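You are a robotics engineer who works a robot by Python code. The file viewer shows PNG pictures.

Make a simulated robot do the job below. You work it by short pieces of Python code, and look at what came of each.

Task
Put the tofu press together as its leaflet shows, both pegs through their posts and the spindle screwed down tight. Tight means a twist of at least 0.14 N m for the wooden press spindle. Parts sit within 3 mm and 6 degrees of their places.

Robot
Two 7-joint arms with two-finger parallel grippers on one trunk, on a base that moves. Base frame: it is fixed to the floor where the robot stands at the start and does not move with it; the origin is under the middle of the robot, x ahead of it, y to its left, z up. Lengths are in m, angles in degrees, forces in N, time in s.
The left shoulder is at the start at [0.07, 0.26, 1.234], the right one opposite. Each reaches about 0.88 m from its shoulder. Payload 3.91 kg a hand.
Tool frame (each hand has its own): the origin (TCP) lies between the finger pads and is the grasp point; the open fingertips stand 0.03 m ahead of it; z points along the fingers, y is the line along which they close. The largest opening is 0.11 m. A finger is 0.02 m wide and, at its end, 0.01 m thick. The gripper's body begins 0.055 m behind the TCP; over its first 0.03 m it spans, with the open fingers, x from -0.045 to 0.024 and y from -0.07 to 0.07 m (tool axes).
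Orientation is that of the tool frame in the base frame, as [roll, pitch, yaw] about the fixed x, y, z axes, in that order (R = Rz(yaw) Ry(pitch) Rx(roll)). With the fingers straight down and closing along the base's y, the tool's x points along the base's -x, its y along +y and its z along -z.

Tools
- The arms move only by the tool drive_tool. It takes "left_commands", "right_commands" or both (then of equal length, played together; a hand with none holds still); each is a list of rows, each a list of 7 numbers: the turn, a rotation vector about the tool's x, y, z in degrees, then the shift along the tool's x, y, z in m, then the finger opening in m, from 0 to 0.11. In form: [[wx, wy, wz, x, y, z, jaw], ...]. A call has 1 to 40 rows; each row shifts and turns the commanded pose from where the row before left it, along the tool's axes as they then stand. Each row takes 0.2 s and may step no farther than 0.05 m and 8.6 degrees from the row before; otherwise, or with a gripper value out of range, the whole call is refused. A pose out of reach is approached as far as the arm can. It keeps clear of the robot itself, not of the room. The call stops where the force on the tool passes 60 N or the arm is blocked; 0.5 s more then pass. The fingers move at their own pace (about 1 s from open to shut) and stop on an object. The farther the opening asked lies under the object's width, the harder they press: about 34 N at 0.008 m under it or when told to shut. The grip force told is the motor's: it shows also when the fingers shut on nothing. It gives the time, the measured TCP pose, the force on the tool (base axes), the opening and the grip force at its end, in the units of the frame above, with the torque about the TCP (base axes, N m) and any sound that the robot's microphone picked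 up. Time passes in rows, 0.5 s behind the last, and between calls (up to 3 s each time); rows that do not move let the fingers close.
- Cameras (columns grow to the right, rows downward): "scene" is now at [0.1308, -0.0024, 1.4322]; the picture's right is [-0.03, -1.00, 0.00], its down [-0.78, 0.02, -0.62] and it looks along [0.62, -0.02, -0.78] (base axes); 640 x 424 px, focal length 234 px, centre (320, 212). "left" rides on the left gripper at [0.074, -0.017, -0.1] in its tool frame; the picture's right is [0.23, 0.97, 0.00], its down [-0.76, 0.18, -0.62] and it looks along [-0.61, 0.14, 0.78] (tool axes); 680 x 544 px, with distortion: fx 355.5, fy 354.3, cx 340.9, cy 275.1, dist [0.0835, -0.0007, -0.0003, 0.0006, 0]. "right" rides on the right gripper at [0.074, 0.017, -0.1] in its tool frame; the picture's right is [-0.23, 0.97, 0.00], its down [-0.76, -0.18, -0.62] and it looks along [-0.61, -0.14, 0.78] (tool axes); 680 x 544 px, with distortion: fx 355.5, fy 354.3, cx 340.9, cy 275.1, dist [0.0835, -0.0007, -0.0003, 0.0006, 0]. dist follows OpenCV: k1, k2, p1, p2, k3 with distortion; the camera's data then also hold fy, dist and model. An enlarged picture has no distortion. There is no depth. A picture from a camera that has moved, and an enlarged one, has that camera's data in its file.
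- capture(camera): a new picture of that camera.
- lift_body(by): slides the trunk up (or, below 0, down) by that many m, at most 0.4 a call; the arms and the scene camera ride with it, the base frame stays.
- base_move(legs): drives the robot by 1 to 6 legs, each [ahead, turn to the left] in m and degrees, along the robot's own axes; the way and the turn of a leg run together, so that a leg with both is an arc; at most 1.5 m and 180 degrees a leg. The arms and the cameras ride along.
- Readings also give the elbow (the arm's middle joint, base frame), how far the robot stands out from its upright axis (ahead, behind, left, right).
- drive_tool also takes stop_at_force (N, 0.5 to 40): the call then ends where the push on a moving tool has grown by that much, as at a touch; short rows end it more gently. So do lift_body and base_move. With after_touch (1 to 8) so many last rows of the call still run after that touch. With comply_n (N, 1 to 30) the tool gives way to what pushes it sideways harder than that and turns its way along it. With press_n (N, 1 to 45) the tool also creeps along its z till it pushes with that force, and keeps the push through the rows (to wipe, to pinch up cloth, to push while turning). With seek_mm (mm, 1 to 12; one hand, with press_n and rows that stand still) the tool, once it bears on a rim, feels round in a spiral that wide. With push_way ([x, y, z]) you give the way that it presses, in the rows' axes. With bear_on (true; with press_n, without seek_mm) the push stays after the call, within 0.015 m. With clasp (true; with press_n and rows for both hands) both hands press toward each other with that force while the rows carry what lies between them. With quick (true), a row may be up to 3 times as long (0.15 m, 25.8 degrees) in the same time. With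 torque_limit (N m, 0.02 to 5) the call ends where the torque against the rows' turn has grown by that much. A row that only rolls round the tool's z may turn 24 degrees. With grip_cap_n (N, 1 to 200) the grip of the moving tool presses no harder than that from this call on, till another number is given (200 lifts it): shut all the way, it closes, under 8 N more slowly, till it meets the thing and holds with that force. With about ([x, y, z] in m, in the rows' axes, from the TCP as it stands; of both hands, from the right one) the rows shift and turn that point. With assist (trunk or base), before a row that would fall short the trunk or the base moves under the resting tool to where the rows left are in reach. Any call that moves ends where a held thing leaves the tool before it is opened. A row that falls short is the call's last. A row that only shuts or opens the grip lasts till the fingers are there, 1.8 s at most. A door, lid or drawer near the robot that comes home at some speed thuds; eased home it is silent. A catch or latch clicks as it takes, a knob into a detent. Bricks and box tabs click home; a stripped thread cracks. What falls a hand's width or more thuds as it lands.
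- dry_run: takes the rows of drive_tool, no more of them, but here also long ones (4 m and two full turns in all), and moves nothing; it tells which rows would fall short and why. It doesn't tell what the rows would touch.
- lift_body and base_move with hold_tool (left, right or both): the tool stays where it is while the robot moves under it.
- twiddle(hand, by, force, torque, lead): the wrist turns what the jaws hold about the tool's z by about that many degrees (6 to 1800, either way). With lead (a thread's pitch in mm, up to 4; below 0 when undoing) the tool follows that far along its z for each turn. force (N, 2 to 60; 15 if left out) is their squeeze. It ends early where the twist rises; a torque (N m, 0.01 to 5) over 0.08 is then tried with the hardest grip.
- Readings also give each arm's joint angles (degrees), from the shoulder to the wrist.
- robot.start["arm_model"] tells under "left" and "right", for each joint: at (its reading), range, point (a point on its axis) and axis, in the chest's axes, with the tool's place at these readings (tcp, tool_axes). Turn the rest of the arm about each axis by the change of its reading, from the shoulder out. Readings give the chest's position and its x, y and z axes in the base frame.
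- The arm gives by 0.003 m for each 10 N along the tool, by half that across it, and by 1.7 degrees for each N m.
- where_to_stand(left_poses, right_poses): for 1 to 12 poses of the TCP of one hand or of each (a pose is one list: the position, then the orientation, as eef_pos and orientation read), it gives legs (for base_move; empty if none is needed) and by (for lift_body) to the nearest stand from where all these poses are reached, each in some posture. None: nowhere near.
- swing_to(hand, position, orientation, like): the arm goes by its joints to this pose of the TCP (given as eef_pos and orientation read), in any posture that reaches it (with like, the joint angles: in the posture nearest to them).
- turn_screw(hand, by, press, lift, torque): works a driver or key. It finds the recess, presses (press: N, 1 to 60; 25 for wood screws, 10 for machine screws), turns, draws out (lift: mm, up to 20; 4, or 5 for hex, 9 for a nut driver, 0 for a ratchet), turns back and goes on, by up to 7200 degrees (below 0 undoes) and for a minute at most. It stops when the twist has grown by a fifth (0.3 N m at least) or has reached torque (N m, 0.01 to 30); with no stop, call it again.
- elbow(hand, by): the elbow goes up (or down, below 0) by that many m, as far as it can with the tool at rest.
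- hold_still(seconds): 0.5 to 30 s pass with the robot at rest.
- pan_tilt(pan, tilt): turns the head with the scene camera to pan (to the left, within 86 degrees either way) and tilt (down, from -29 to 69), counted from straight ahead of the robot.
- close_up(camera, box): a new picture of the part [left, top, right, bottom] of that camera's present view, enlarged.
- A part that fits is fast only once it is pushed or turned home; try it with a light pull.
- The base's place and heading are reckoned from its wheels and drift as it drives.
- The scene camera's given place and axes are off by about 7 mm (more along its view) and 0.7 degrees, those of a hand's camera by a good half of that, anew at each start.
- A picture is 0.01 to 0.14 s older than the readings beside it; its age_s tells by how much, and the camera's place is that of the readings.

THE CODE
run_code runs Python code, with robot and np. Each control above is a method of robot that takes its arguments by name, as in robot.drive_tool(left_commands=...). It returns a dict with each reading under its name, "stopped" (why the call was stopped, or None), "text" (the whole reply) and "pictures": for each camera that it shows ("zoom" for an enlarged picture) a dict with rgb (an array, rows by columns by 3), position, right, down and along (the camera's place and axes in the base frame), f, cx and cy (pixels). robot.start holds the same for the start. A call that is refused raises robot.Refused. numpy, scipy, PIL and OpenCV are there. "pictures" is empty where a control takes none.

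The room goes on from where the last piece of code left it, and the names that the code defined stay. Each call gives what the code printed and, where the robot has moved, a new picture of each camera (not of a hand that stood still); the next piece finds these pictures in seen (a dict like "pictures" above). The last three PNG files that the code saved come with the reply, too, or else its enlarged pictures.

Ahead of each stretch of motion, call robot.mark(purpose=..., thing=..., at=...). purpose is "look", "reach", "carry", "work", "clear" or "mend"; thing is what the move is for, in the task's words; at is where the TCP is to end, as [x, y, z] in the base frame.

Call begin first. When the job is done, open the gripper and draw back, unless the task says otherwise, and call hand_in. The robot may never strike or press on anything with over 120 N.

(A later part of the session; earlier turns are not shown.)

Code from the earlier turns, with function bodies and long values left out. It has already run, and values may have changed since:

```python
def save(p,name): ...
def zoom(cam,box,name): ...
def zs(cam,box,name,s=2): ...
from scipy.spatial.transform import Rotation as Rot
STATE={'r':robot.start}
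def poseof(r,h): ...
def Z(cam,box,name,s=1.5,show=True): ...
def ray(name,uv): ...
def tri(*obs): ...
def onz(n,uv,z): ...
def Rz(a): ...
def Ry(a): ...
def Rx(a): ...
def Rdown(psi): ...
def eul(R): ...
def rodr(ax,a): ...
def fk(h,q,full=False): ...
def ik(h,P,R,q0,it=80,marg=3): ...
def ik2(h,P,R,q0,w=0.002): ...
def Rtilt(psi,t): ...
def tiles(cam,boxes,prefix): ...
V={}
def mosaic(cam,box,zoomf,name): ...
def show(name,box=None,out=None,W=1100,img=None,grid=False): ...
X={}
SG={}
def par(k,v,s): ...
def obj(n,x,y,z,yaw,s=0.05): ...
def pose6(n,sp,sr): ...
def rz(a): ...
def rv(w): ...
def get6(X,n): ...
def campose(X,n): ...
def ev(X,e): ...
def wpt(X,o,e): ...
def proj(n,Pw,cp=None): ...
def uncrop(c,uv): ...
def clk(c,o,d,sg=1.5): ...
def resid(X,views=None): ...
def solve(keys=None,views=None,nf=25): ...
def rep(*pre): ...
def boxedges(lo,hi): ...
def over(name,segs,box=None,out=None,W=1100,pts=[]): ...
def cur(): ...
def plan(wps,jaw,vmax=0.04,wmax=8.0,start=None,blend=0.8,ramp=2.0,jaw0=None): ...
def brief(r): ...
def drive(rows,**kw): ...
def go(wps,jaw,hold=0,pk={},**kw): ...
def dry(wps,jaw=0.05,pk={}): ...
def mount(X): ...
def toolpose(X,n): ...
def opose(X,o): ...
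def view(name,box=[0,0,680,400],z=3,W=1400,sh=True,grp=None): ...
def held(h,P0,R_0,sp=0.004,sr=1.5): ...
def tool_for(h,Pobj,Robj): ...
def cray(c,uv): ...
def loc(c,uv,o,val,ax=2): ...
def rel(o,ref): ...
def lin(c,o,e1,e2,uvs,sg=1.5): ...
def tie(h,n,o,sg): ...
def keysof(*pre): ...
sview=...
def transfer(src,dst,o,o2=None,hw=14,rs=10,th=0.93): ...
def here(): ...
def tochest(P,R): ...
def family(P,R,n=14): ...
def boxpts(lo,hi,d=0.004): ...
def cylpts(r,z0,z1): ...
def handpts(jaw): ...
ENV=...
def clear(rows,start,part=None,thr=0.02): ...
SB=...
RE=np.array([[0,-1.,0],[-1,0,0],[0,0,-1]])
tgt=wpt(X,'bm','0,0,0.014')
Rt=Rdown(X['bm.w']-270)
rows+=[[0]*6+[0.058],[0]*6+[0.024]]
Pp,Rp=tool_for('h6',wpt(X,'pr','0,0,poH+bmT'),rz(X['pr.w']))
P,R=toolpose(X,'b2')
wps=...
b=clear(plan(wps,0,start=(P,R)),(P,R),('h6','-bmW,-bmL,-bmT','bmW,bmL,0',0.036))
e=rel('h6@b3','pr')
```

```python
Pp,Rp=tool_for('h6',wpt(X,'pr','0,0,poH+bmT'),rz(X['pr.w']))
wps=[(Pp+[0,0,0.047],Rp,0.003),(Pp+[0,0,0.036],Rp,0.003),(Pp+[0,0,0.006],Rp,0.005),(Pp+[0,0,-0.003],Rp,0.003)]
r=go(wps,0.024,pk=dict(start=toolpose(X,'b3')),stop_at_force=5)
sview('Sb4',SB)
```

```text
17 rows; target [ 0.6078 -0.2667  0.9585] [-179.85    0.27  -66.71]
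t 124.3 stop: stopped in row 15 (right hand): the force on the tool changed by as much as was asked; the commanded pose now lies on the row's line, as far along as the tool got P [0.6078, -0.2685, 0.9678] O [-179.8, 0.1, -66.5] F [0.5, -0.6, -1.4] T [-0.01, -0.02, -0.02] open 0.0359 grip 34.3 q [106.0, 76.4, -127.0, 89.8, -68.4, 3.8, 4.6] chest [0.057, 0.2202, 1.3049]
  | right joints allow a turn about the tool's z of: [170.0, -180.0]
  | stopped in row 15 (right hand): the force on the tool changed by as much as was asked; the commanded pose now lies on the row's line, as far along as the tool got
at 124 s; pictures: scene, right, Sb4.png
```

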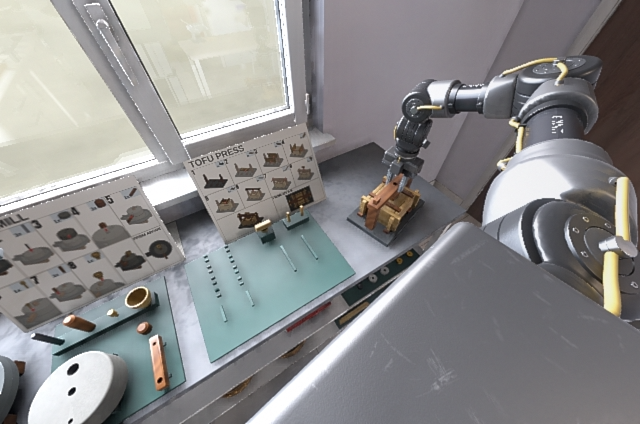

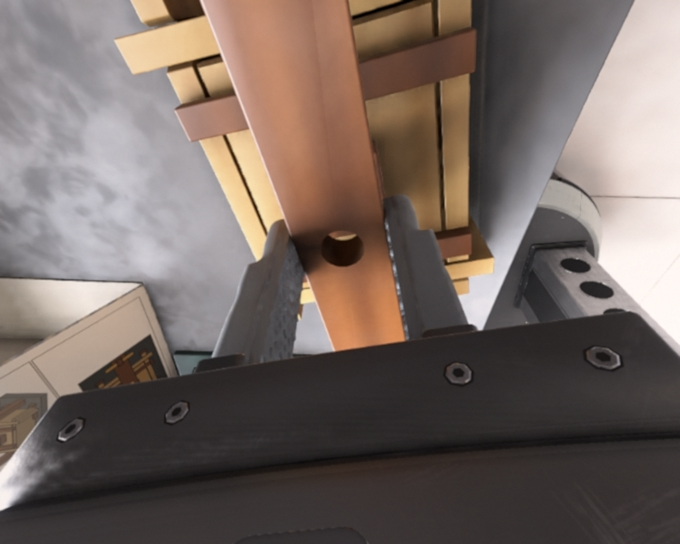

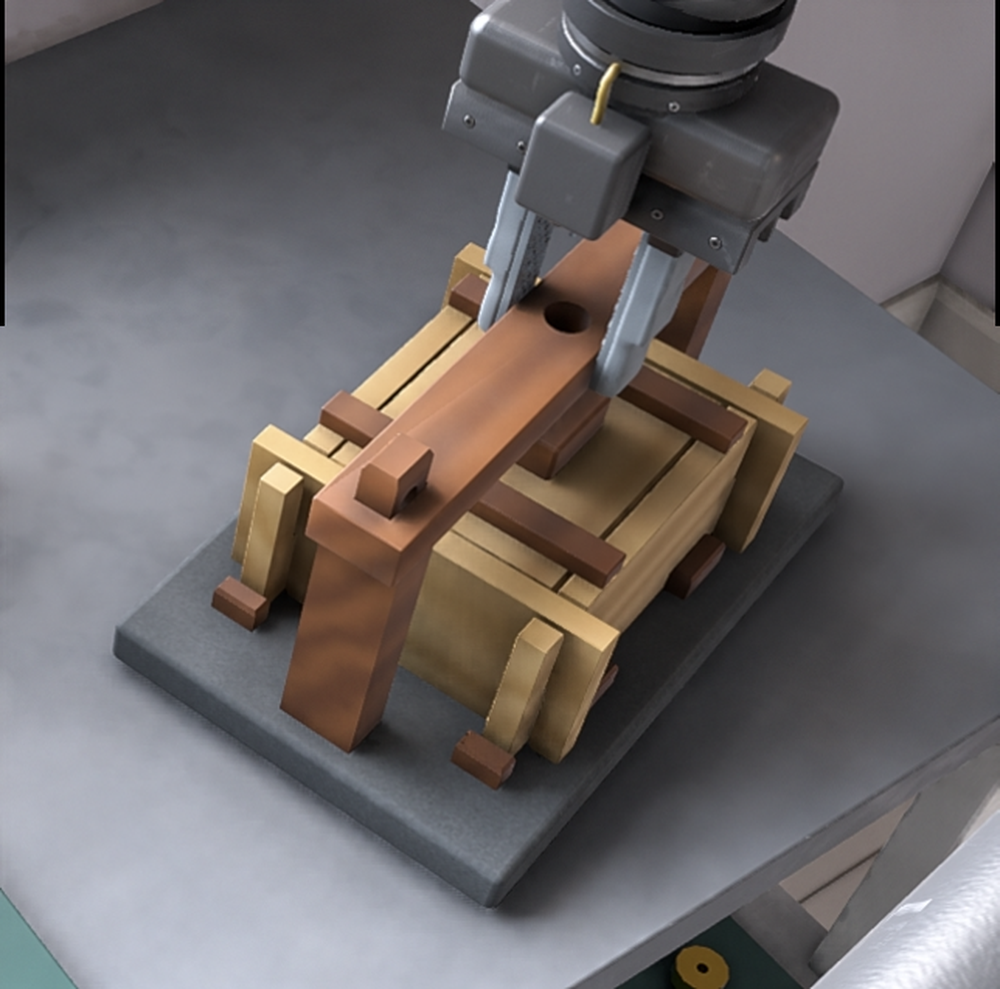

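```python
robot.mark(purpose='work',thing='cross beam (press home on the posts)',at=[float(t) for t in Pp])
r=drive([[0,0,0,0,0,0.0015,0.024]]*9,stop_at_force=18)
sview('Sb5',SB)
```

```text
t 126.4 stop: None P [0.6079, -0.2674, 0.9602] O [-179.7, 0.2, -66.8] F [1.1, -6.6, 15.4] T [0.07, 0.16, -0.09] open 0.0359 grip 33.8 q [101.9, 76.4, -123.1, 88.6, -68.3, 3.5, 4.0] chest [0.0564, 0.2202, 1.3033]
  | right joints allow a turn about the tool's z of: [170.0, -180.0]
at 126 s; pictures: scene, right, Sb5.png
```

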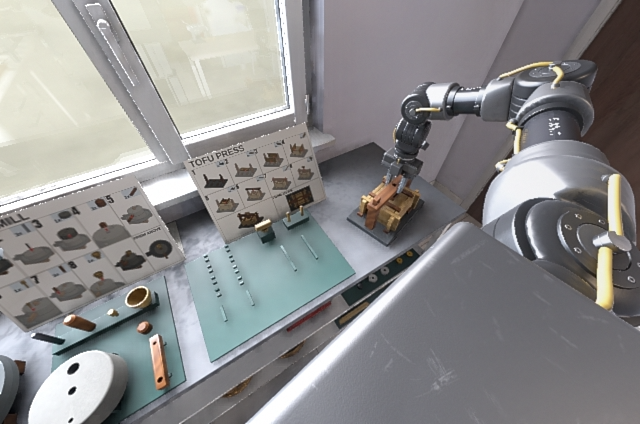

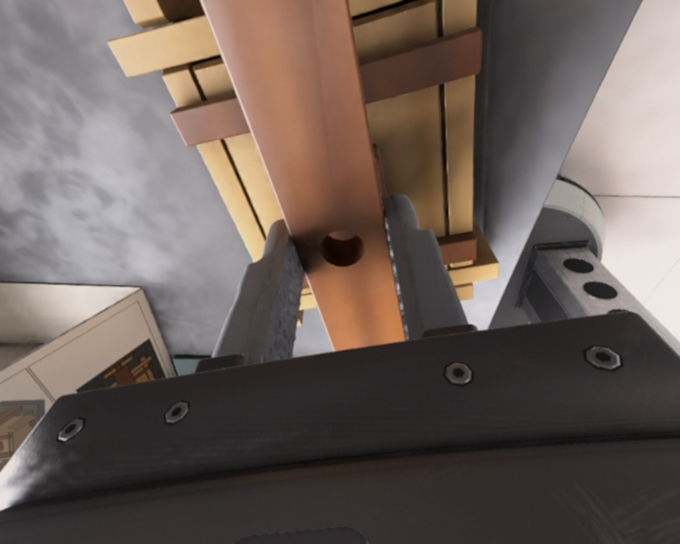

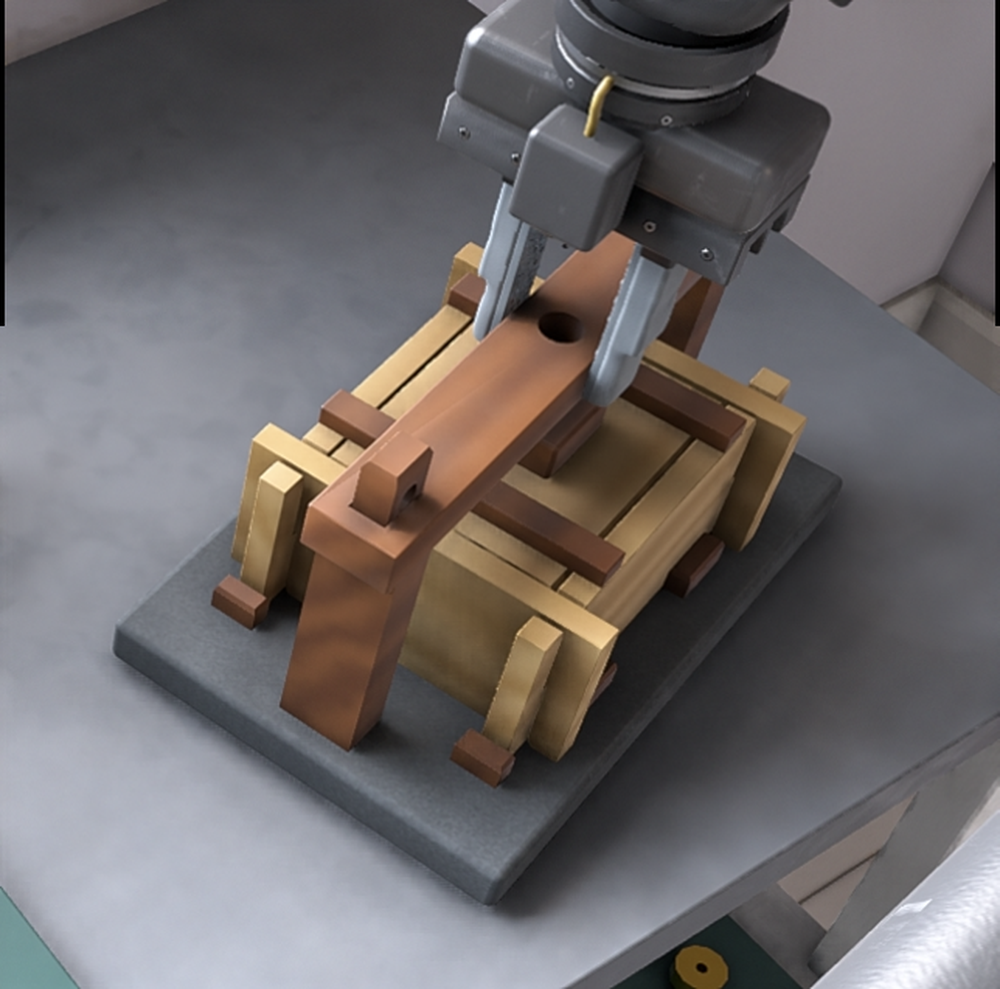

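```python
view('b5')
par('hoR',.005,.002)
clk('Z','pr',{'0,-pin,pinH':(208,347),'0,pin,pinH':(534,266),'-poX,post-poY,0':(811,100),'-poX,post+poY,0':(917,68),'-poX,post-poY,poH':(919,245),'-poX,post+poY,poH':(1153,182),'-teX,post+teY,poH':(1146,282),'-teX,post-teY,poH':(922,331),'-ttX,post-ttY,teH':(1099,612),'-icI,-cyI,0':(199,188),'-icI-cc,-cyO,cH':(55,231)},2.5)
clk('Z','wF',{'wL,-wT,0':(6,714),'wL,wT,0':(44,747),'sI,-wT,0':(117,694),'sI,wT,0':(153,728)})
clk('Z','eRo',{'wT,eL,0':(139,774),'-wT,eL,0':(182,768)})
clk('a2','bm',{'bmS,-bmL,-bmT':(1137,458),'-bmS,-bmL,-bmT':(1302,425)},2)
clk('Q','bm',{'bmS,bmL,-bmT':(1000,415)},2);clk('G','bm',{'bmS,-bmL,-bmT':(331,378),'-bmS,-bmL,-bmT':(385,474)},2)
solve(keysof('g_Z','te','tt','bmT'));rep('g_Z','te','tt','bmT','poH','hoZ')
pts=np.array([loc('Z',(1149+82.5*np.cos(a),430.5+37*np.sin(a)),'pr',-X['teX'],0) for a in np.linspace(0,2*np.pi,24,endpoint=False)])
print('hole',pts.min(0),pts.max(0))
show('T',W=1200)
```

```text
cam-tcp (world) [-0.0013  0.0006  0.0021] [-0.137  -0.0031  0.0063]
rms 0.78 nfev 4
poH=101.97±0.19 teX=7.07±0.08 teY=10.71±0.11 teH=144.36±0.13 ttX=5.55±0.07 ttY=9.58±0.08 hoZ=128.85±0.29 g_Z.t0=0.00±0.12 g_Z.r0=0.01±0.06 g_Z.t1=-0.16±0.18 g_Z.r1=0.01±0.05 g_Z.t2=-0.52±0.18 g_Z.r2=-0.05±0.04 bmT=19.16±0.36
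hole [ -7.1 108.4 122.7] [ -7.1 119.  133.2]
at 126 s; pictures: b5.png, T.png
```

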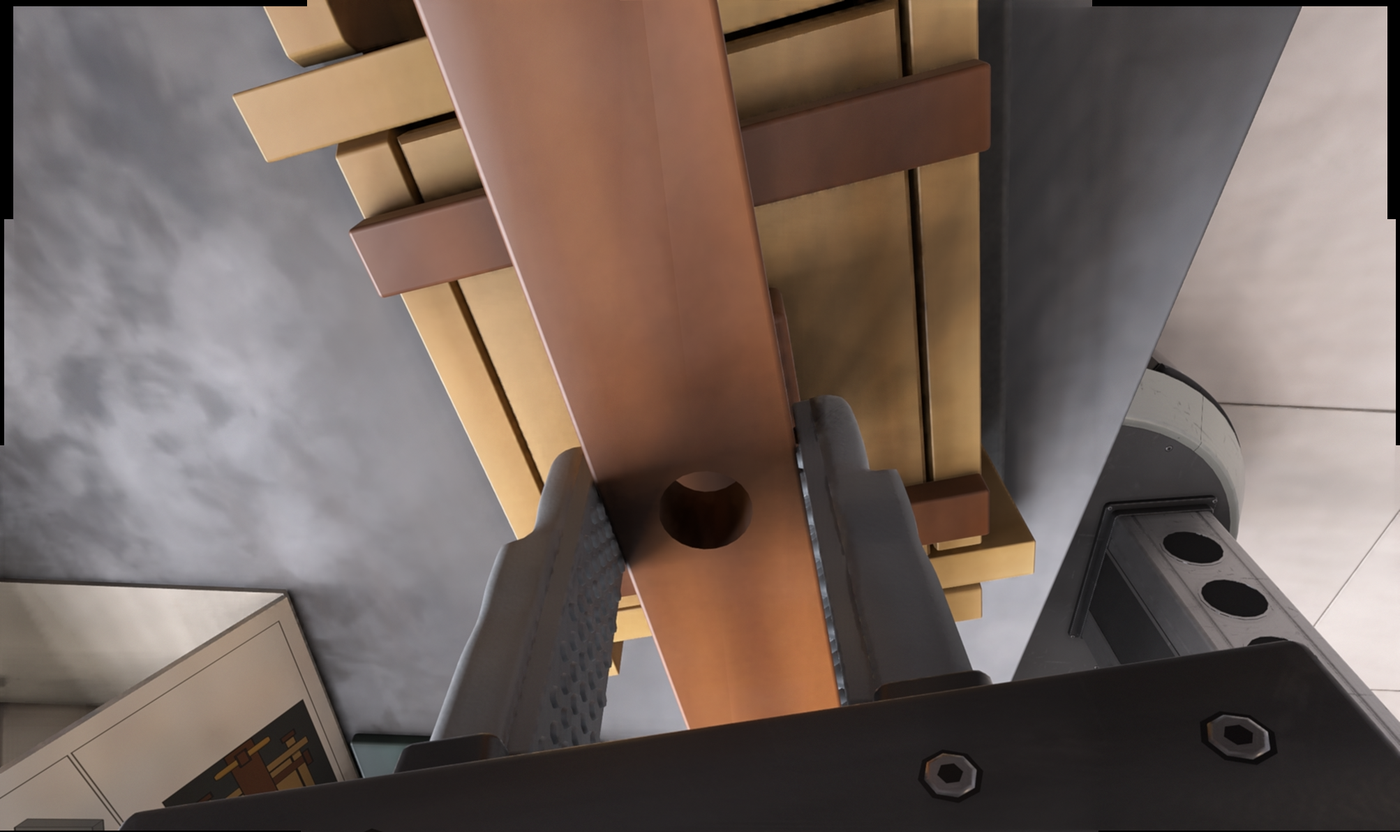

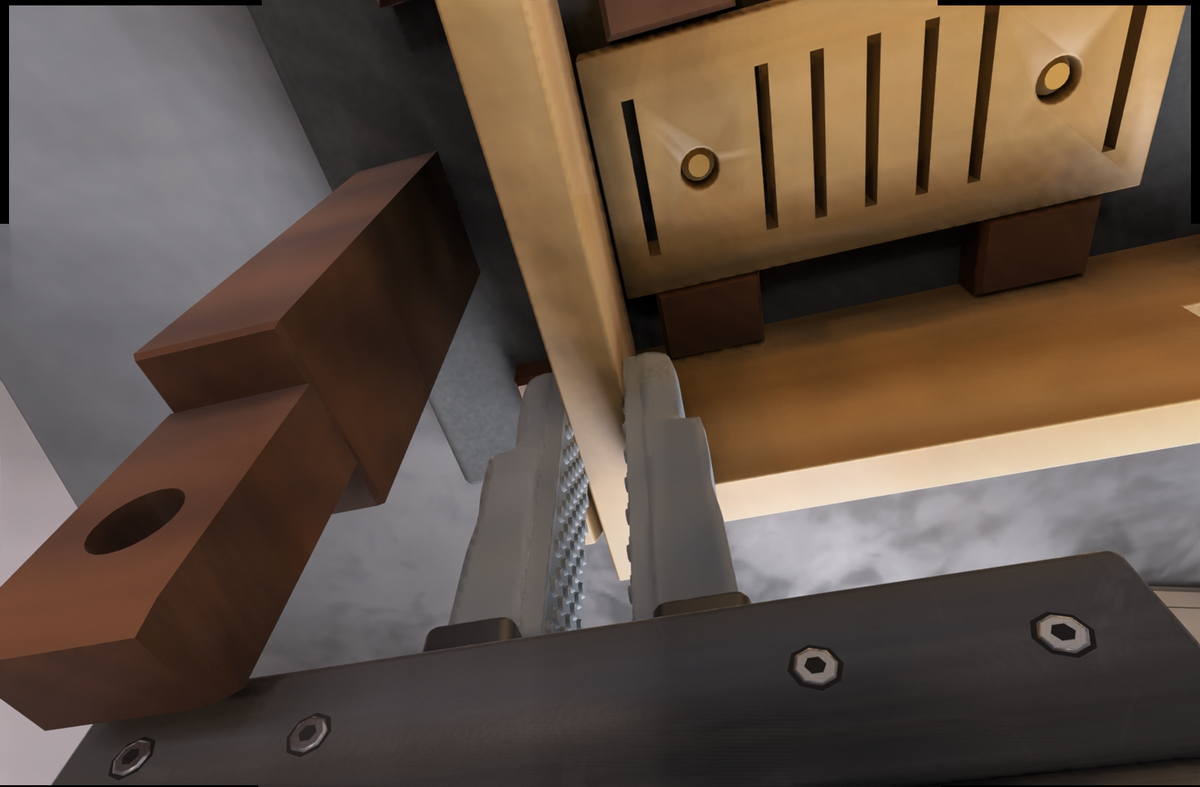

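```python
clk('b5','eRo',{'wT,eL,0':(232,96),'-wT,eL,0':(268,163)})
clk('b5','eLo',{'wT,-eL,0':(1035,540),'-wT,-eL,0':(1034,573)})
clk('b5','wN',{'-wL,-wT,0':(982,617),'-sI,-wT,0':(981,543),'-sI,wT,0':(938,551)});lin('b5','wN','-wL,-wT,0','wL,-wT,0',[(977,10),(981,460)])
clk('b5','wF',{'sI,wT,0':(336,159)});lin('b5','wF','-wL,wT,0','wL,wT,0',[(516,536)])
clk('b5','lidP',{'batX,-batO,batZ':(349,232),'batX,-batI,batZ':(382,297),'-batX,-batO,batZ':(990,63),'-batX,-batI,batZ':(990,149),'-batX,batI,batZ':(988,490),'-batX,batO,batZ':(989,532)})
transfer('SM','Sb5','pr');transfer('Sa3','Sb5','eLo')
clk('Sb5','h6@b5',{'0,0,0':(560,327),'bmW,bmL,0':(308,507),'-bmW,bmL,0':(396,560),'moW,post+moL,0':(350,507),'-moW,post+moL,0':(386,528)})
solve(keysof('g_b5','g_Sb5'));rep('g_b5');print(rel('h6@b5','pr'))
def circ(o,c,r,ax=2,n=32,col=(0,255,0)):
    P,R=opose(X,o);c=ev(X,c);i,j=[k for k in range(3) if k!=ax];ps=[]
    for a in np.linspace(0,2*np.pi,n+1):
        p=c.copy();p[i]+=r*np.cos(a);p[j]+=r*np.sin(a);ps.append(P+R@p)
    return [(ps[k],ps[k+1],col) for k in range(n)]
over('b5',circ('h6@b5','0,0,0',.0084)+circ('h6@b5','0,0,-.020',.0084),[900,600,1130,830],W=700)
v=V['Sb5'];im=np.clip(255*(v['rgb']/255.)**0.7,0,255).astype(np.uint8);show('Sb5',[180,260,320,400],'c1',800,img=im)
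```

```text
transferred 7
transferred 4
rms 0.77 nfev 7
g_b5.t0=0.86±0.23 g_b5.r0=0.03±0.06 g_b5.t1=0.87±0.19 g_b5.r1=-0.02±0.06 g_b5.t2=0.06±0.19 g_b5.r2=0.01±0.04
(array([  0.21,   0.5 , 122.47]), array([-0.18, -0.13, -0.07]))
at 126 s; pictures: b5_o.png, c1.png
```

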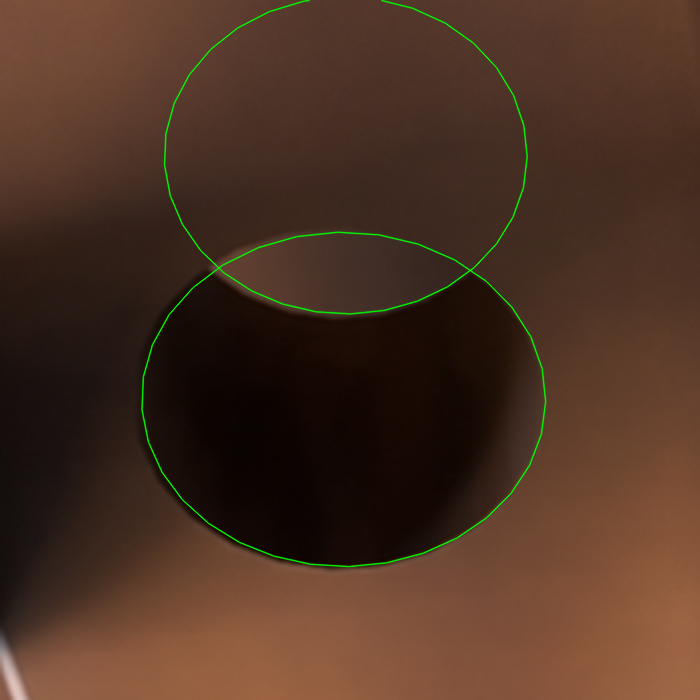

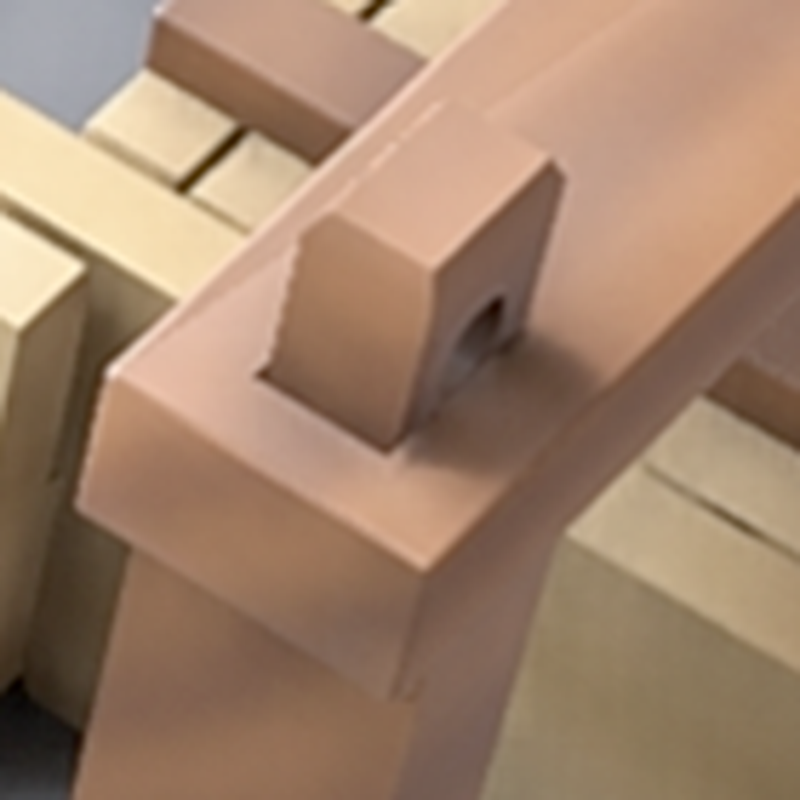

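```python
robot.mark(purpose='work',thing='cross beam (light pull to check the fit)',at=[0.6079,-0.2674,0.962])
r=drive([[0,0,0,0,0,-0.002,0.024]]*4+[[0,0,0,0,0,0,0.024]]*3)
view('b6',[100,0,520,330],W=1000)
```

```text
t 127.8 stop: None P [0.6074, -0.2673, 0.9622] O [-179.8, 0.2, -66.7] F [-0.5, -0.1, -2.1] T [0.03, 0.0, -0.14] open 0.0359 grip 34.3 q [102.3, 76.6, -122.9, 89.1, -68.9, 3.3, 4.1] chest [0.057, 0.2201, 1.3029]
  | right joints allow a turn about the tool's z of: [170.0, -180.0]
cam-tcp (world) [-0.0007  0.0006  0.0008] [-0.0352 -0.0621 -0.0333]
at 128 s; pictures: scene, b6.png
```

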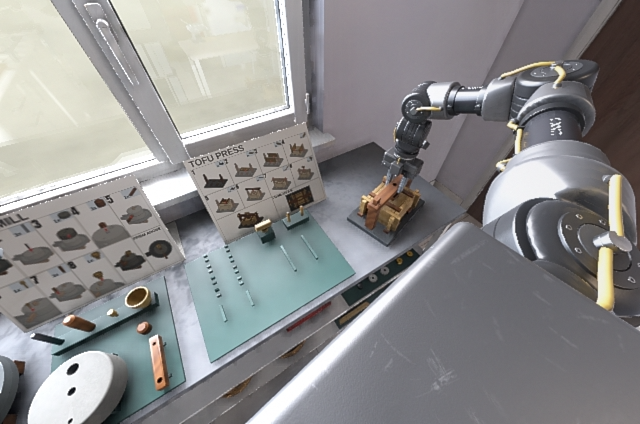

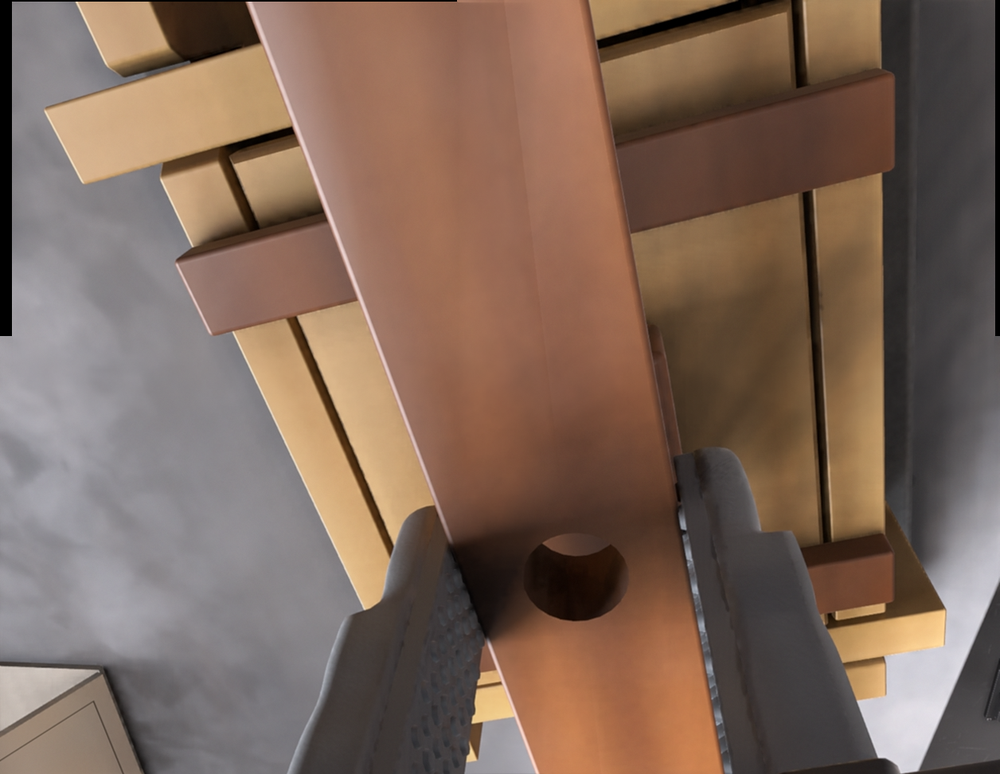

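```python
def track(src,dst,objs,hw=25,rs=25):
    for o in objs: transfer(src,dst,o,hw=hw,rs=rs)
    solve(keysof('g_'+dst+'.'),views=[dst])
track('b5','b6',['eRo','eLo','wN','wF','lidP']);print(rel('h6@b6','pr'))
r=drive([[0,0,0,0,0,-0.0015,0.024]]+[[0,0,0,0,0,0,0.024]]*3)
view('b7',[100,0,520,330],W=700)
track('b5','b7',['eRo','eLo','wN','wF','lidP']);print(rel('h6@b7','pr'))
```

```text
transferred 2
transferred 2
transferred 3
transferred 1
transferred 6
rms 0.43 nfev 6
(array([  0.12,   0.18, 123.74]), array([-0.1 , -0.1 , -0.05]))
t 128.7 stop: None P [0.6089, -0.2681, 0.9635] O [-179.8, 0.2, -66.7] F [-0.7, -0.5, -1.4] T [0.03, 0.03, -0.06] open 0.0359 grip 34.2 q [102.5, 76.7, -122.7, 89.1, -69.3, 3.3, 4.0] chest [0.0569, 0.2201, 1.3029]
  | right joints allow a turn about the tool's z of: [170.0, -180.0]
cam-tcp (world) [-0.0029 -0.0002  0.0023] [-0.1171 -0.0195 -0.0287]
transferred 2
transferred 2
transferred 3
transferred 1
transferred 6
rms 0.45 nfev 7
(array([  0.01,  -0.25, 125.66]), array([-0.15, -0.08, -0.03]))
at 129 s; pictures: scene, b7.png
```

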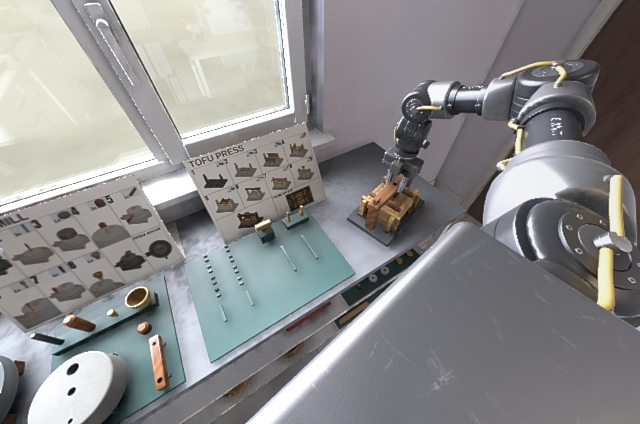

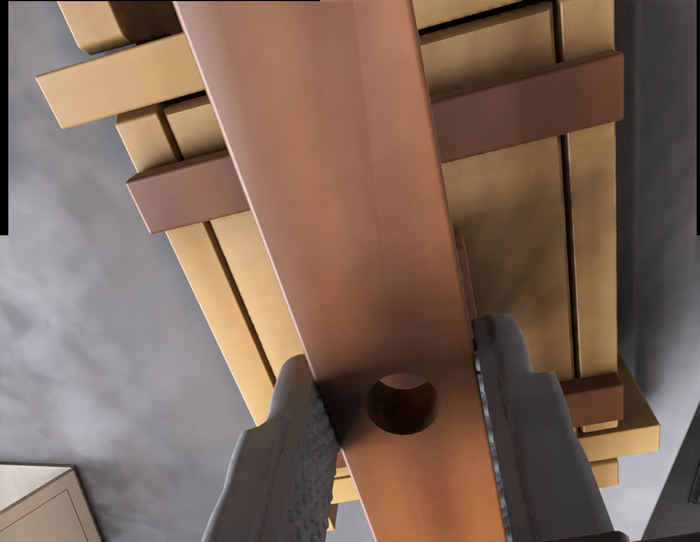

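```python
robot.mark(purpose='work',thing='cross beam (press home on the posts)',at=[0.6079,-0.2674,0.9605])
r=drive([[0,0,0,0,0,0.002,0.024]]*8,stop_at_force=24)
view('b8',[100,0,520,330],W=700)
track('b5','b8',['eRo','eLo','wN','wF','lidP']);print(rel('h6@b8','pr'))
```

```text
t 130.7 stop: stopped in row 7 (right hand): the force on the tool changed by as much as was asked; the commanded pose now lies on the row's line, as far along as the tool got P [0.6075, -0.2677, 0.9619] O [-179.8, 0.0, -66.9] F [-2.4, -1.8, 1.5] T [-0.02, 0.03, -0.16] open 0.0359 grip 33.9 q [101.6, 76.5, -122.3, 88.9, -68.8, 3.1, 4.2] chest [0.0552, 0.2205, 1.3034]
  | right joints allow a turn about the tool's z of: [170.0, -180.0]
  | stopped in row 7 (right hand): the force on the tool changed by as much as was asked; the commanded pose now lies on the row's line, as far along as the tool got
cam-tcp (world) [ 0.0003  0.0015 -0.0006] [-0.114  -0.0423  0.0303]
transferred 2
transferred 2
transferred 3
transferred 1
transferred 6
rms 0.44 nfev 6
(array([  0.31,   0.38, 122.35]), array([-0.34, -0.03, -0.17]))
at 131 s; pictures: scene, right, b8.png
```

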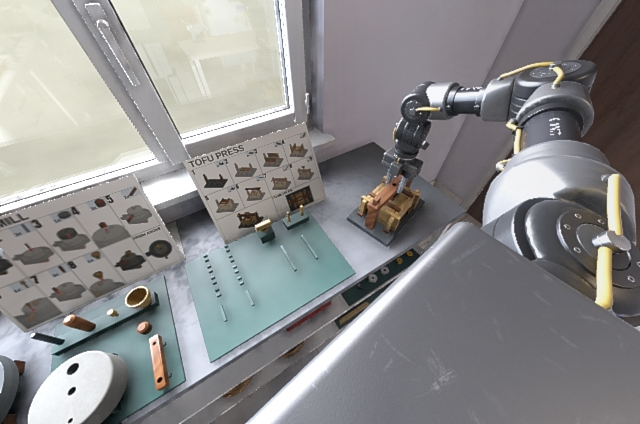

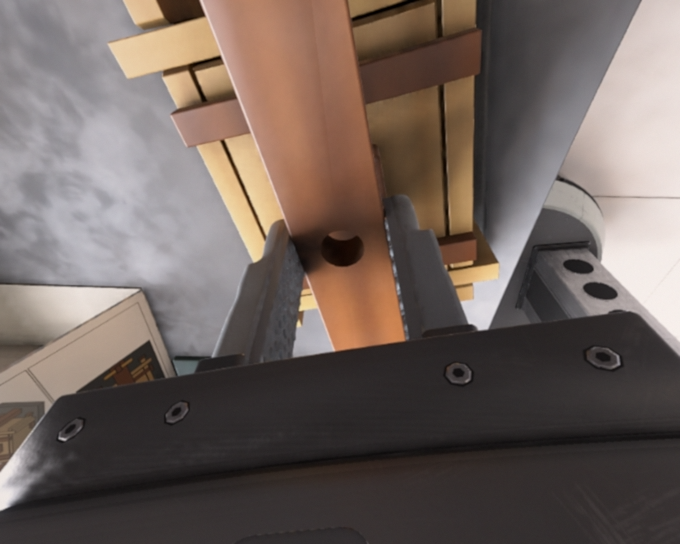

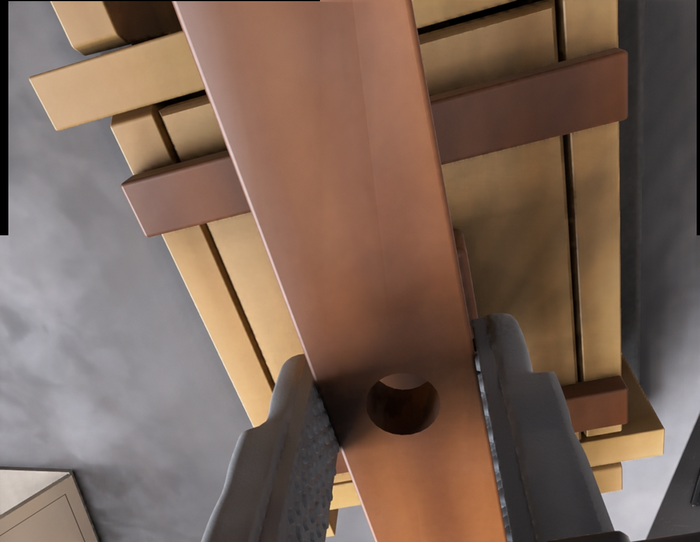

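```python
def tri2(*obs):
    A=np.zeros((3,3));b=np.zeros(3);rs=[]
    for c,uv in obs:
        o,d=cray(c,uv);M=np.eye(3)-np.outer(d,d);A+=M;b+=M@o;rs.append((o,M))
    x=np.linalg.solve(A,b);return x,[round(float(1000*np.linalg.norm(M@(x-o))),1) for o,M in rs]
print('holder top NL',tri2(('a1',(326,399)),('a2',(248,506)),('A',(589,599)),('Y',(1382,554))))
print('holder bottom NL',tri2(('a1',(358,358)),('a2',(296,450)),('Y',(1340,519))))
print('p1 at holder',tri2(('a1',(220,352)),('Y',(1316,590)),('A',(566,624))),wpt(X,'p1','0,0,0'))
print('p2 at holder',tri2(('a1',(66,114)),('Y',(1193,586)),('A',(484,631))),wpt(X,'p2','0,0,0'))
print('leaflet BR',tri2(('Y',(850,609)),('R',(1152,562)),('I',(29,685))))
print('leaflet TR',)
o,d=cray('a1',(150,376));o2,d2=cray('a1',(176,424));c=wpt(X,'p1','0,0,0')
for dd in (d,d2):
    n=np.cross(dd,[0,0,1]);n/=np.linalg.norm(n);print('edge dist',n@(c-o)*1000)
X['hoZ']=0.128
def Rins(al): return Rtilt(X['pr.w'],90-al)@Rz(180)
for al in (45,55,65):
    print('alpha',al)
    for k,(G,R) in {'L0':(wpt(X,'pr','-.08,post,hoZ'),Rins(al)),'L1':(wpt(X,'pr','-.026,post,hoZ'),Rins(al)),'R0':(wpt(X,'pr','-.08,-post,hoZ'),Rins(al)),'R1':(wpt(X,'pr','-.026,-post,hoZ'),Rins(al)),**{f'pick{az}':(wpt(X,'p2','0,0,-.009'),Rtilt(az,al)) for az in (-50,-20,7,40,70)}}.items():
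        Pc,Rc=tochest(G-R[:,2]*0.022,R);q,e=ik2('right',Pc,Rc,[80,70,-100,100,-50,0,0]);print('  ',k,np.round(q),round(e,4))
```

```text
holder top NL (array([0.6791, 0.1089, 0.8307]), [0.1, 0.1, 0.3, 0.5])
holder bottom NL (array([0.68  , 0.1091, 0.8043]), [0.6, 0.9, 0.6])
p1 at holder (array([0.7001, 0.093 , 0.8322]), [0.2, 0.1, 0.1]) [0.7007 0.0936 0.8796]
p2 at holder (array([0.7069, 0.0393, 0.833 ]), [0.4, 0.4, 0.7]) [0.7066 0.04   0.8805]
leaflet BR (array([ 0.7701, -0.0899,  0.8024]), [0.3, 1.2, 1.3])
leaflet TR
edge dist -4.802350034874625
edge dist 5.7066063078955995
alpha 45
   L0 [   2.  105.  -81.  130.   36.  -16. -109.] 0.0
   L1 [   2.  102.  -67.  128.   22.  -21. -101.] 0.0
   R0 [  9. 102. -80.  83.  28.  21. -85.] 0.0
   R1 [ 16.  99. -73.  82.  12.  21. -90.] 0.0
   pick-50 [  35.   28.  -53.   90.   -0. -106.  103.] 0.0
   pick-20 [ 29.  37. -46. 102. -33. -86. 110.] 0.0
   pick7 [ 32.  50. -56. 106. -23. -59.  93.] 0.0
   pick40 [ 33.  58. -55.  99. -27. -23.  71.] 0.0
   pick70 [ 47.  57. -66.  82. -38.   9.  50.] 0.0
alpha 55
   L0 [  6. 108. -72. 132.  13. -20. -97.] 0.0
   L1 [ 14. 102. -63. 128.  -6. -22. -88.] 0.0
   R0 [ 31. 103. -83.  86.  -4.  21. -96.] 0.0
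   R1 [ 23.  98. -66.  83. -12.  20. -96.] 0.0
   pick-50 [  42.   29.  -69.   87.   -1. -108.  114.] 0.0
   pick-20 [ 48.  41. -80. 101. -35. -87. 138.] 0.0
   pick7 [ 22.  48. -58. 106.  16. -56.  61.] 0.0
   pick40 [ 21.  56. -47.  99. -14. -18.  61.] 0.0
   pick70 [ 38.  57. -58.  80. -32.  18.  44.] 0.0
alpha 65
   L0 [ 22. 106. -68. 132. -20. -20. -83.] 0.0
   L1 [ 25.  98. -56. 127. -35. -20. -76.] 0.0
   R0 [ 26. 102. -68.  85. -24.  20. -99.] 0.0
   R1 [  24.   95.  -53.   79.  -38.   16. -104.] 0.0
   pick-50 [  47.   27.  -81.   83.   -4. -111.  124.] 0.0
   pick-20 [  58.   37. -100.   98.  -42.  -94.  159.] 0.0
   pick7 [ 19.  45. -63. 103.  40. -46.  45.] 0.0
   pick40 [ 18.  56. -51.  96.   2.  -9.  56.] 0.0
   pick70 [ 33.  55. -55.  75. -24.  28.  42.] 0.0
at 131 s; pictures: none, as the robot has not moved
```

```python
AL=50;AZ=15;GZ=0.0215
def links(q):
    r=STATE['r'];C=np.array(r['chest position']);A=np.array(r['chest axes']).T
    P,Rt,pts,axs=fk('right',q,True);return pts@A.T+C
for k,(G,R) in {'pick':(wpt(X,'p2','0,0,-.009'),Rtilt(AZ,AL)),'L0':(wpt(X,'pr','-.08,post,hoZ'),Rins(AL)),'R0':(wpt(X,'pr','-.08,-post,hoZ'),Rins(AL))}.items():
    Pc,Rc=tochest(G-R[:,2]*GZ,R);print(k)
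    for q1 in (-20,10,40,70,100,130):
        q,e=ik('right',Pc,Rc,[q1,55 if k=='pick' else 105,-40-q1*.7,105,-q1*.5,0,80 if k=='pick' else -95],marg=0);L=links(q)
        if e<1e-3: print('  ',np.round(q),'elbow',L[3].round(3),'w5',L[4].round(3),'w6',L[5].round(3))
ENV['beam']=('pr','-.018,-bmL,.1025','.018,bmL,.1225');ENV['hold']=('p2','-.02,-.018,-.08','.02,.072,-.049');ENV['p1']=('p1','-.005,-.005,-.07','.005,.005,0');ENV['sp']=('sp','-.02,-.03,-.07','.02,.03,.015');ENV['table']=('mat','-.18,-.8,-.05','.3,.6,0')
del ENV['leaf']
print('leaflet',loc('b3',(322,531),'mat',-0.0,2),tri2(('b3',(322,531)),('b5',(287,592)),('a3',(275,618)),('D',(236,625)),('Y',(850,609))))
```

```text
pick
   [ 14.  45. -35. 106. -13. -51.  64.] elbow [ 0.349 -0.235  1.04 ] w5 [ 0.512 -0.068  1.019] w6 [ 0.55  -0.002  1.007]
   [ 22.  50. -48. 106.  -9. -50.  72.] elbow [ 0.374 -0.25   1.071] w5 [ 0.516 -0.069  1.025] w6 [ 0.55  -0.002  1.007]
   [ 34.  55. -67. 106.  -4. -50.  80.] elbow [ 0.406 -0.258  1.11 ] w5 [ 0.522 -0.07   1.032] w6 [ 0.55  -0.002  1.007]
   [ 49.  57. -89. 106.   0. -50.  89.] elbow [ 0.44  -0.255  1.151] w5 [ 0.528 -0.069  1.039] w6 [ 0.55  -0.002  1.007]
   [  64.   55. -111.  106.    5.  -50.   98.] elbow [ 0.471 -0.241  1.189] w5 [ 0.533 -0.067  1.046] w6 [ 0.55  -0.002  1.007]
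   [  76.   51. -129.  106.    9.  -50.  106.] elbow [ 0.498 -0.22   1.222] w5 [ 0.539 -0.064  1.052] w6 [ 0.55  -0.002  1.007]
L0
   [ -13.  108.  -67.  131.   33.  -19. -103.] elbow [ 0.317 -0.359  1.392] w5 [ 0.327 -0.289  1.168] w6 [ 0.364 -0.247  1.116]
   [  10.  107.  -81.  131.   23.  -19. -103.] elbow [ 0.279 -0.373  1.382] w5 [ 0.327 -0.289  1.168] w6 [ 0.364 -0.247  1.116]
   [  38.  107.  -99.  131.   11.  -19. -103.] elbow [ 0.237 -0.385  1.363] w5 [ 0.326 -0.289  1.168] w6 [ 0.364 -0.247  1.116]
   [  69.  110. -118.  131.   -4.  -19. -104.] elbow [ 0.188 -0.391  1.327] w5 [ 0.326 -0.289  1.168] w6 [ 0.364 -0.247  1.116]
   [ 101.  119. -130.  131.  -28.  -19. -104.] elbow [ 0.129 -0.383  1.252] w5 [ 0.326 -0.289  1.168] w6 [ 0.364 -0.247  1.116]
   [ 128.  132. -129.  131.  -58.  -19. -105.] elbow [ 0.1   -0.343  1.141] w5 [ 0.326 -0.29   1.168] w6 [ 0.364 -0.247  1.116]
R0
   [-11. 105. -65.  84.  29.  19. -81.] elbow [ 0.313 -0.366  1.37 ] w5 [ 0.398 -0.452  1.169] w6 [ 0.454 -0.456  1.116]
   [ 11. 103. -77.  85.  17.  21. -88.] elbow [ 0.285 -0.376  1.361] w5 [ 0.399 -0.449  1.17 ] w6 [ 0.454 -0.456  1.116]
   [ 38. 103. -92.  86.   4.  22. -95.] elbow [ 0.256 -0.384  1.345] w5 [ 0.402 -0.446  1.172] w6 [ 0.454 -0.456  1.116]
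   [  69.  104. -109.   85.  -12.   22. -104.] elbow [ 0.227 -0.39   1.317] w5 [ 0.405 -0.446  1.175] w6 [ 0.454 -0.456  1.116]
   [ 101.  108. -123.   84.  -32.   19. -116.] elbow [ 0.202 -0.39   1.269] w5 [ 0.409 -0.451  1.179] w6 [ 0.454 -0.456  1.116]
   [ 130.  115. -128.   80.  -56.   10. -130.] elbow [ 0.193 -0.378  1.2  ] w5 [ 0.411 -0.463  1.18 ] w6 [ 0.454 -0.456  1.116]
leaflet [ 162.8 -334.5    0. ] (array([ 0.7705, -0.0897,  0.8021]), [0.6, 0.4, 0.1, 0.7, 0.1])
at 131 s; pictures: none, as the robot has not moved
```

```python
def T_of(G,R): return np.array(G)-R[:,2]*GZ
Rk=Rtilt(AZ,AL)
def pick_wps(o,P,R):
    Tk=T_of(wpt(X,o,'0,0,-.0085'),Rk)
    return Tk,[([0.64,-0.02,1.035],Rtilt(AZ+10,AL-12)),(Tk-Rk[:,2]*0.06+[0,0,0.02],Rk),(Tk-Rk[:,2]*0.035,Rk,0.02)]
P,R=toolpose(X,'b8')
Tk,w=pick_wps('p2',P,R);wps=[(P+[0,0,0.035],R,0.025),([P[0],P[1],1.04],R)]+w
def carry_wps(Tk,side):
    Ri=Rins(AL);Ti=T_of(wpt(X,'pr',f'-.088,{side}*post,hoZ+.004'),Ri)
    w=[(Tk+[0,0,0.035],Rk,0.015),(Tk+[-0.01,0,0.11],Rk),([0.60,-0.06,1.075],Rtilt(19,42)@Rz(-85))]
    if side<0: w+=[([0.55,-0.25,1.07],Rtilt(22,40)@Rz(-150))]
    return Ti,w+[(Ti+[0,0,0.06],Ri),(Ti,Ri,0.02)]
clear(plan(wps,0.054,start=(P,R)),(P,R));dry(wps,0.054,dict(start=(P,R)))
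def longrows(w,P,R):
    rows=[]
    for x in w:
        rows.append([float(t) for t in np.r_[Rot.from_matrix(R.T@x[1]).as_rotvec(degrees=True),R.T@(np.array(x[0])-P),0.03]]);P,R=np.array(x[0]),x[1]
    return rows
for side in (-1,1):
    Ti,w2=carry_wps(Tk,side)
    print(side,robot.dry_run(right_commands=longrows(wps+[(Tk,Rk)]+w2+[(T_of(wpt(X,'pr',f'-.026,{side}*post,hoZ'),Rins(AL)),Rins(AL))],P,R))['text'])
```

```text
{('beam', 'fing'): (8.4, 1)}
21 every row is in reach
-1 every row is in reach
1 every row is in reach
at 131 s; pictures: scene
```

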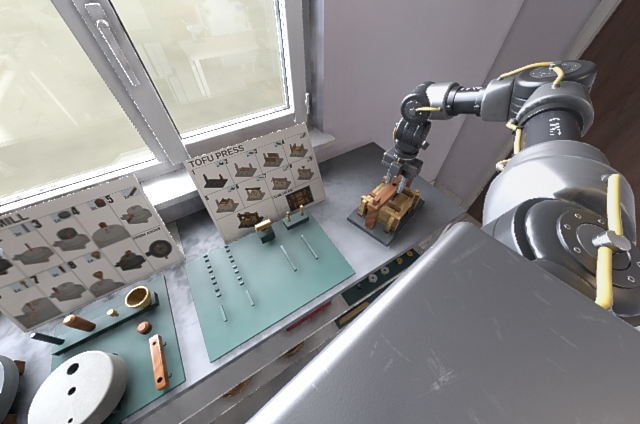

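```python
robot.mark(purpose='clear',thing='cross beam',at=[float(P[0]),float(P[1]),1.04])
drive([[0]*6+[0.054]])
robot.mark(purpose='reach',thing='first peg',at=[float(t) for t in Tk])
r=go(wps,lambda i,n,p:0.054 if i<5 else 0.032,pk=dict(start=(P-[0,0,0.001],R)))
view('c1');sview('Sc1',[240,180,346,250])
```

```text
t 131.7 stop: None P [0.6091, -0.2679, 0.961] O [-179.8, 0.0, -66.4] F [-0.5, -0.5, 0.3] T [-0.01, 0.04, -0.02] open 0.0539 grip 0.0 q [101.4, 76.4, -122.4, 89.0, -68.6, 3.0, 3.9] chest [0.0565, 0.2205, 1.3035]
  | right joints allow a turn about the tool's z of: [170.0, -180.0]
21 rows; target [0.6648 0.0288 0.9083] [-180.   50. -165.]
t 136.2 stop: None P [0.6645, 0.0294, 0.9106] O [179.6, 50.1, -165.1] F [0.5, 0.1, 0.5] T [0.01, 0.0, -0.02] open 0.032 grip 0.0 q [69.3, 58.3, -117.5, 114.4, 7.8, -53.7, 97.8] chest [0.0565, 0.2205, 1.3035]
  | right joints allow a turn about the tool's z of: [80.0, -280.0]
cam-tcp (world) [-0.0008  0.0006  0.0002] [0.0212 0.0429 0.102 ]
at 136 s; pictures: scene, right, c1.png, Sc1.png
```

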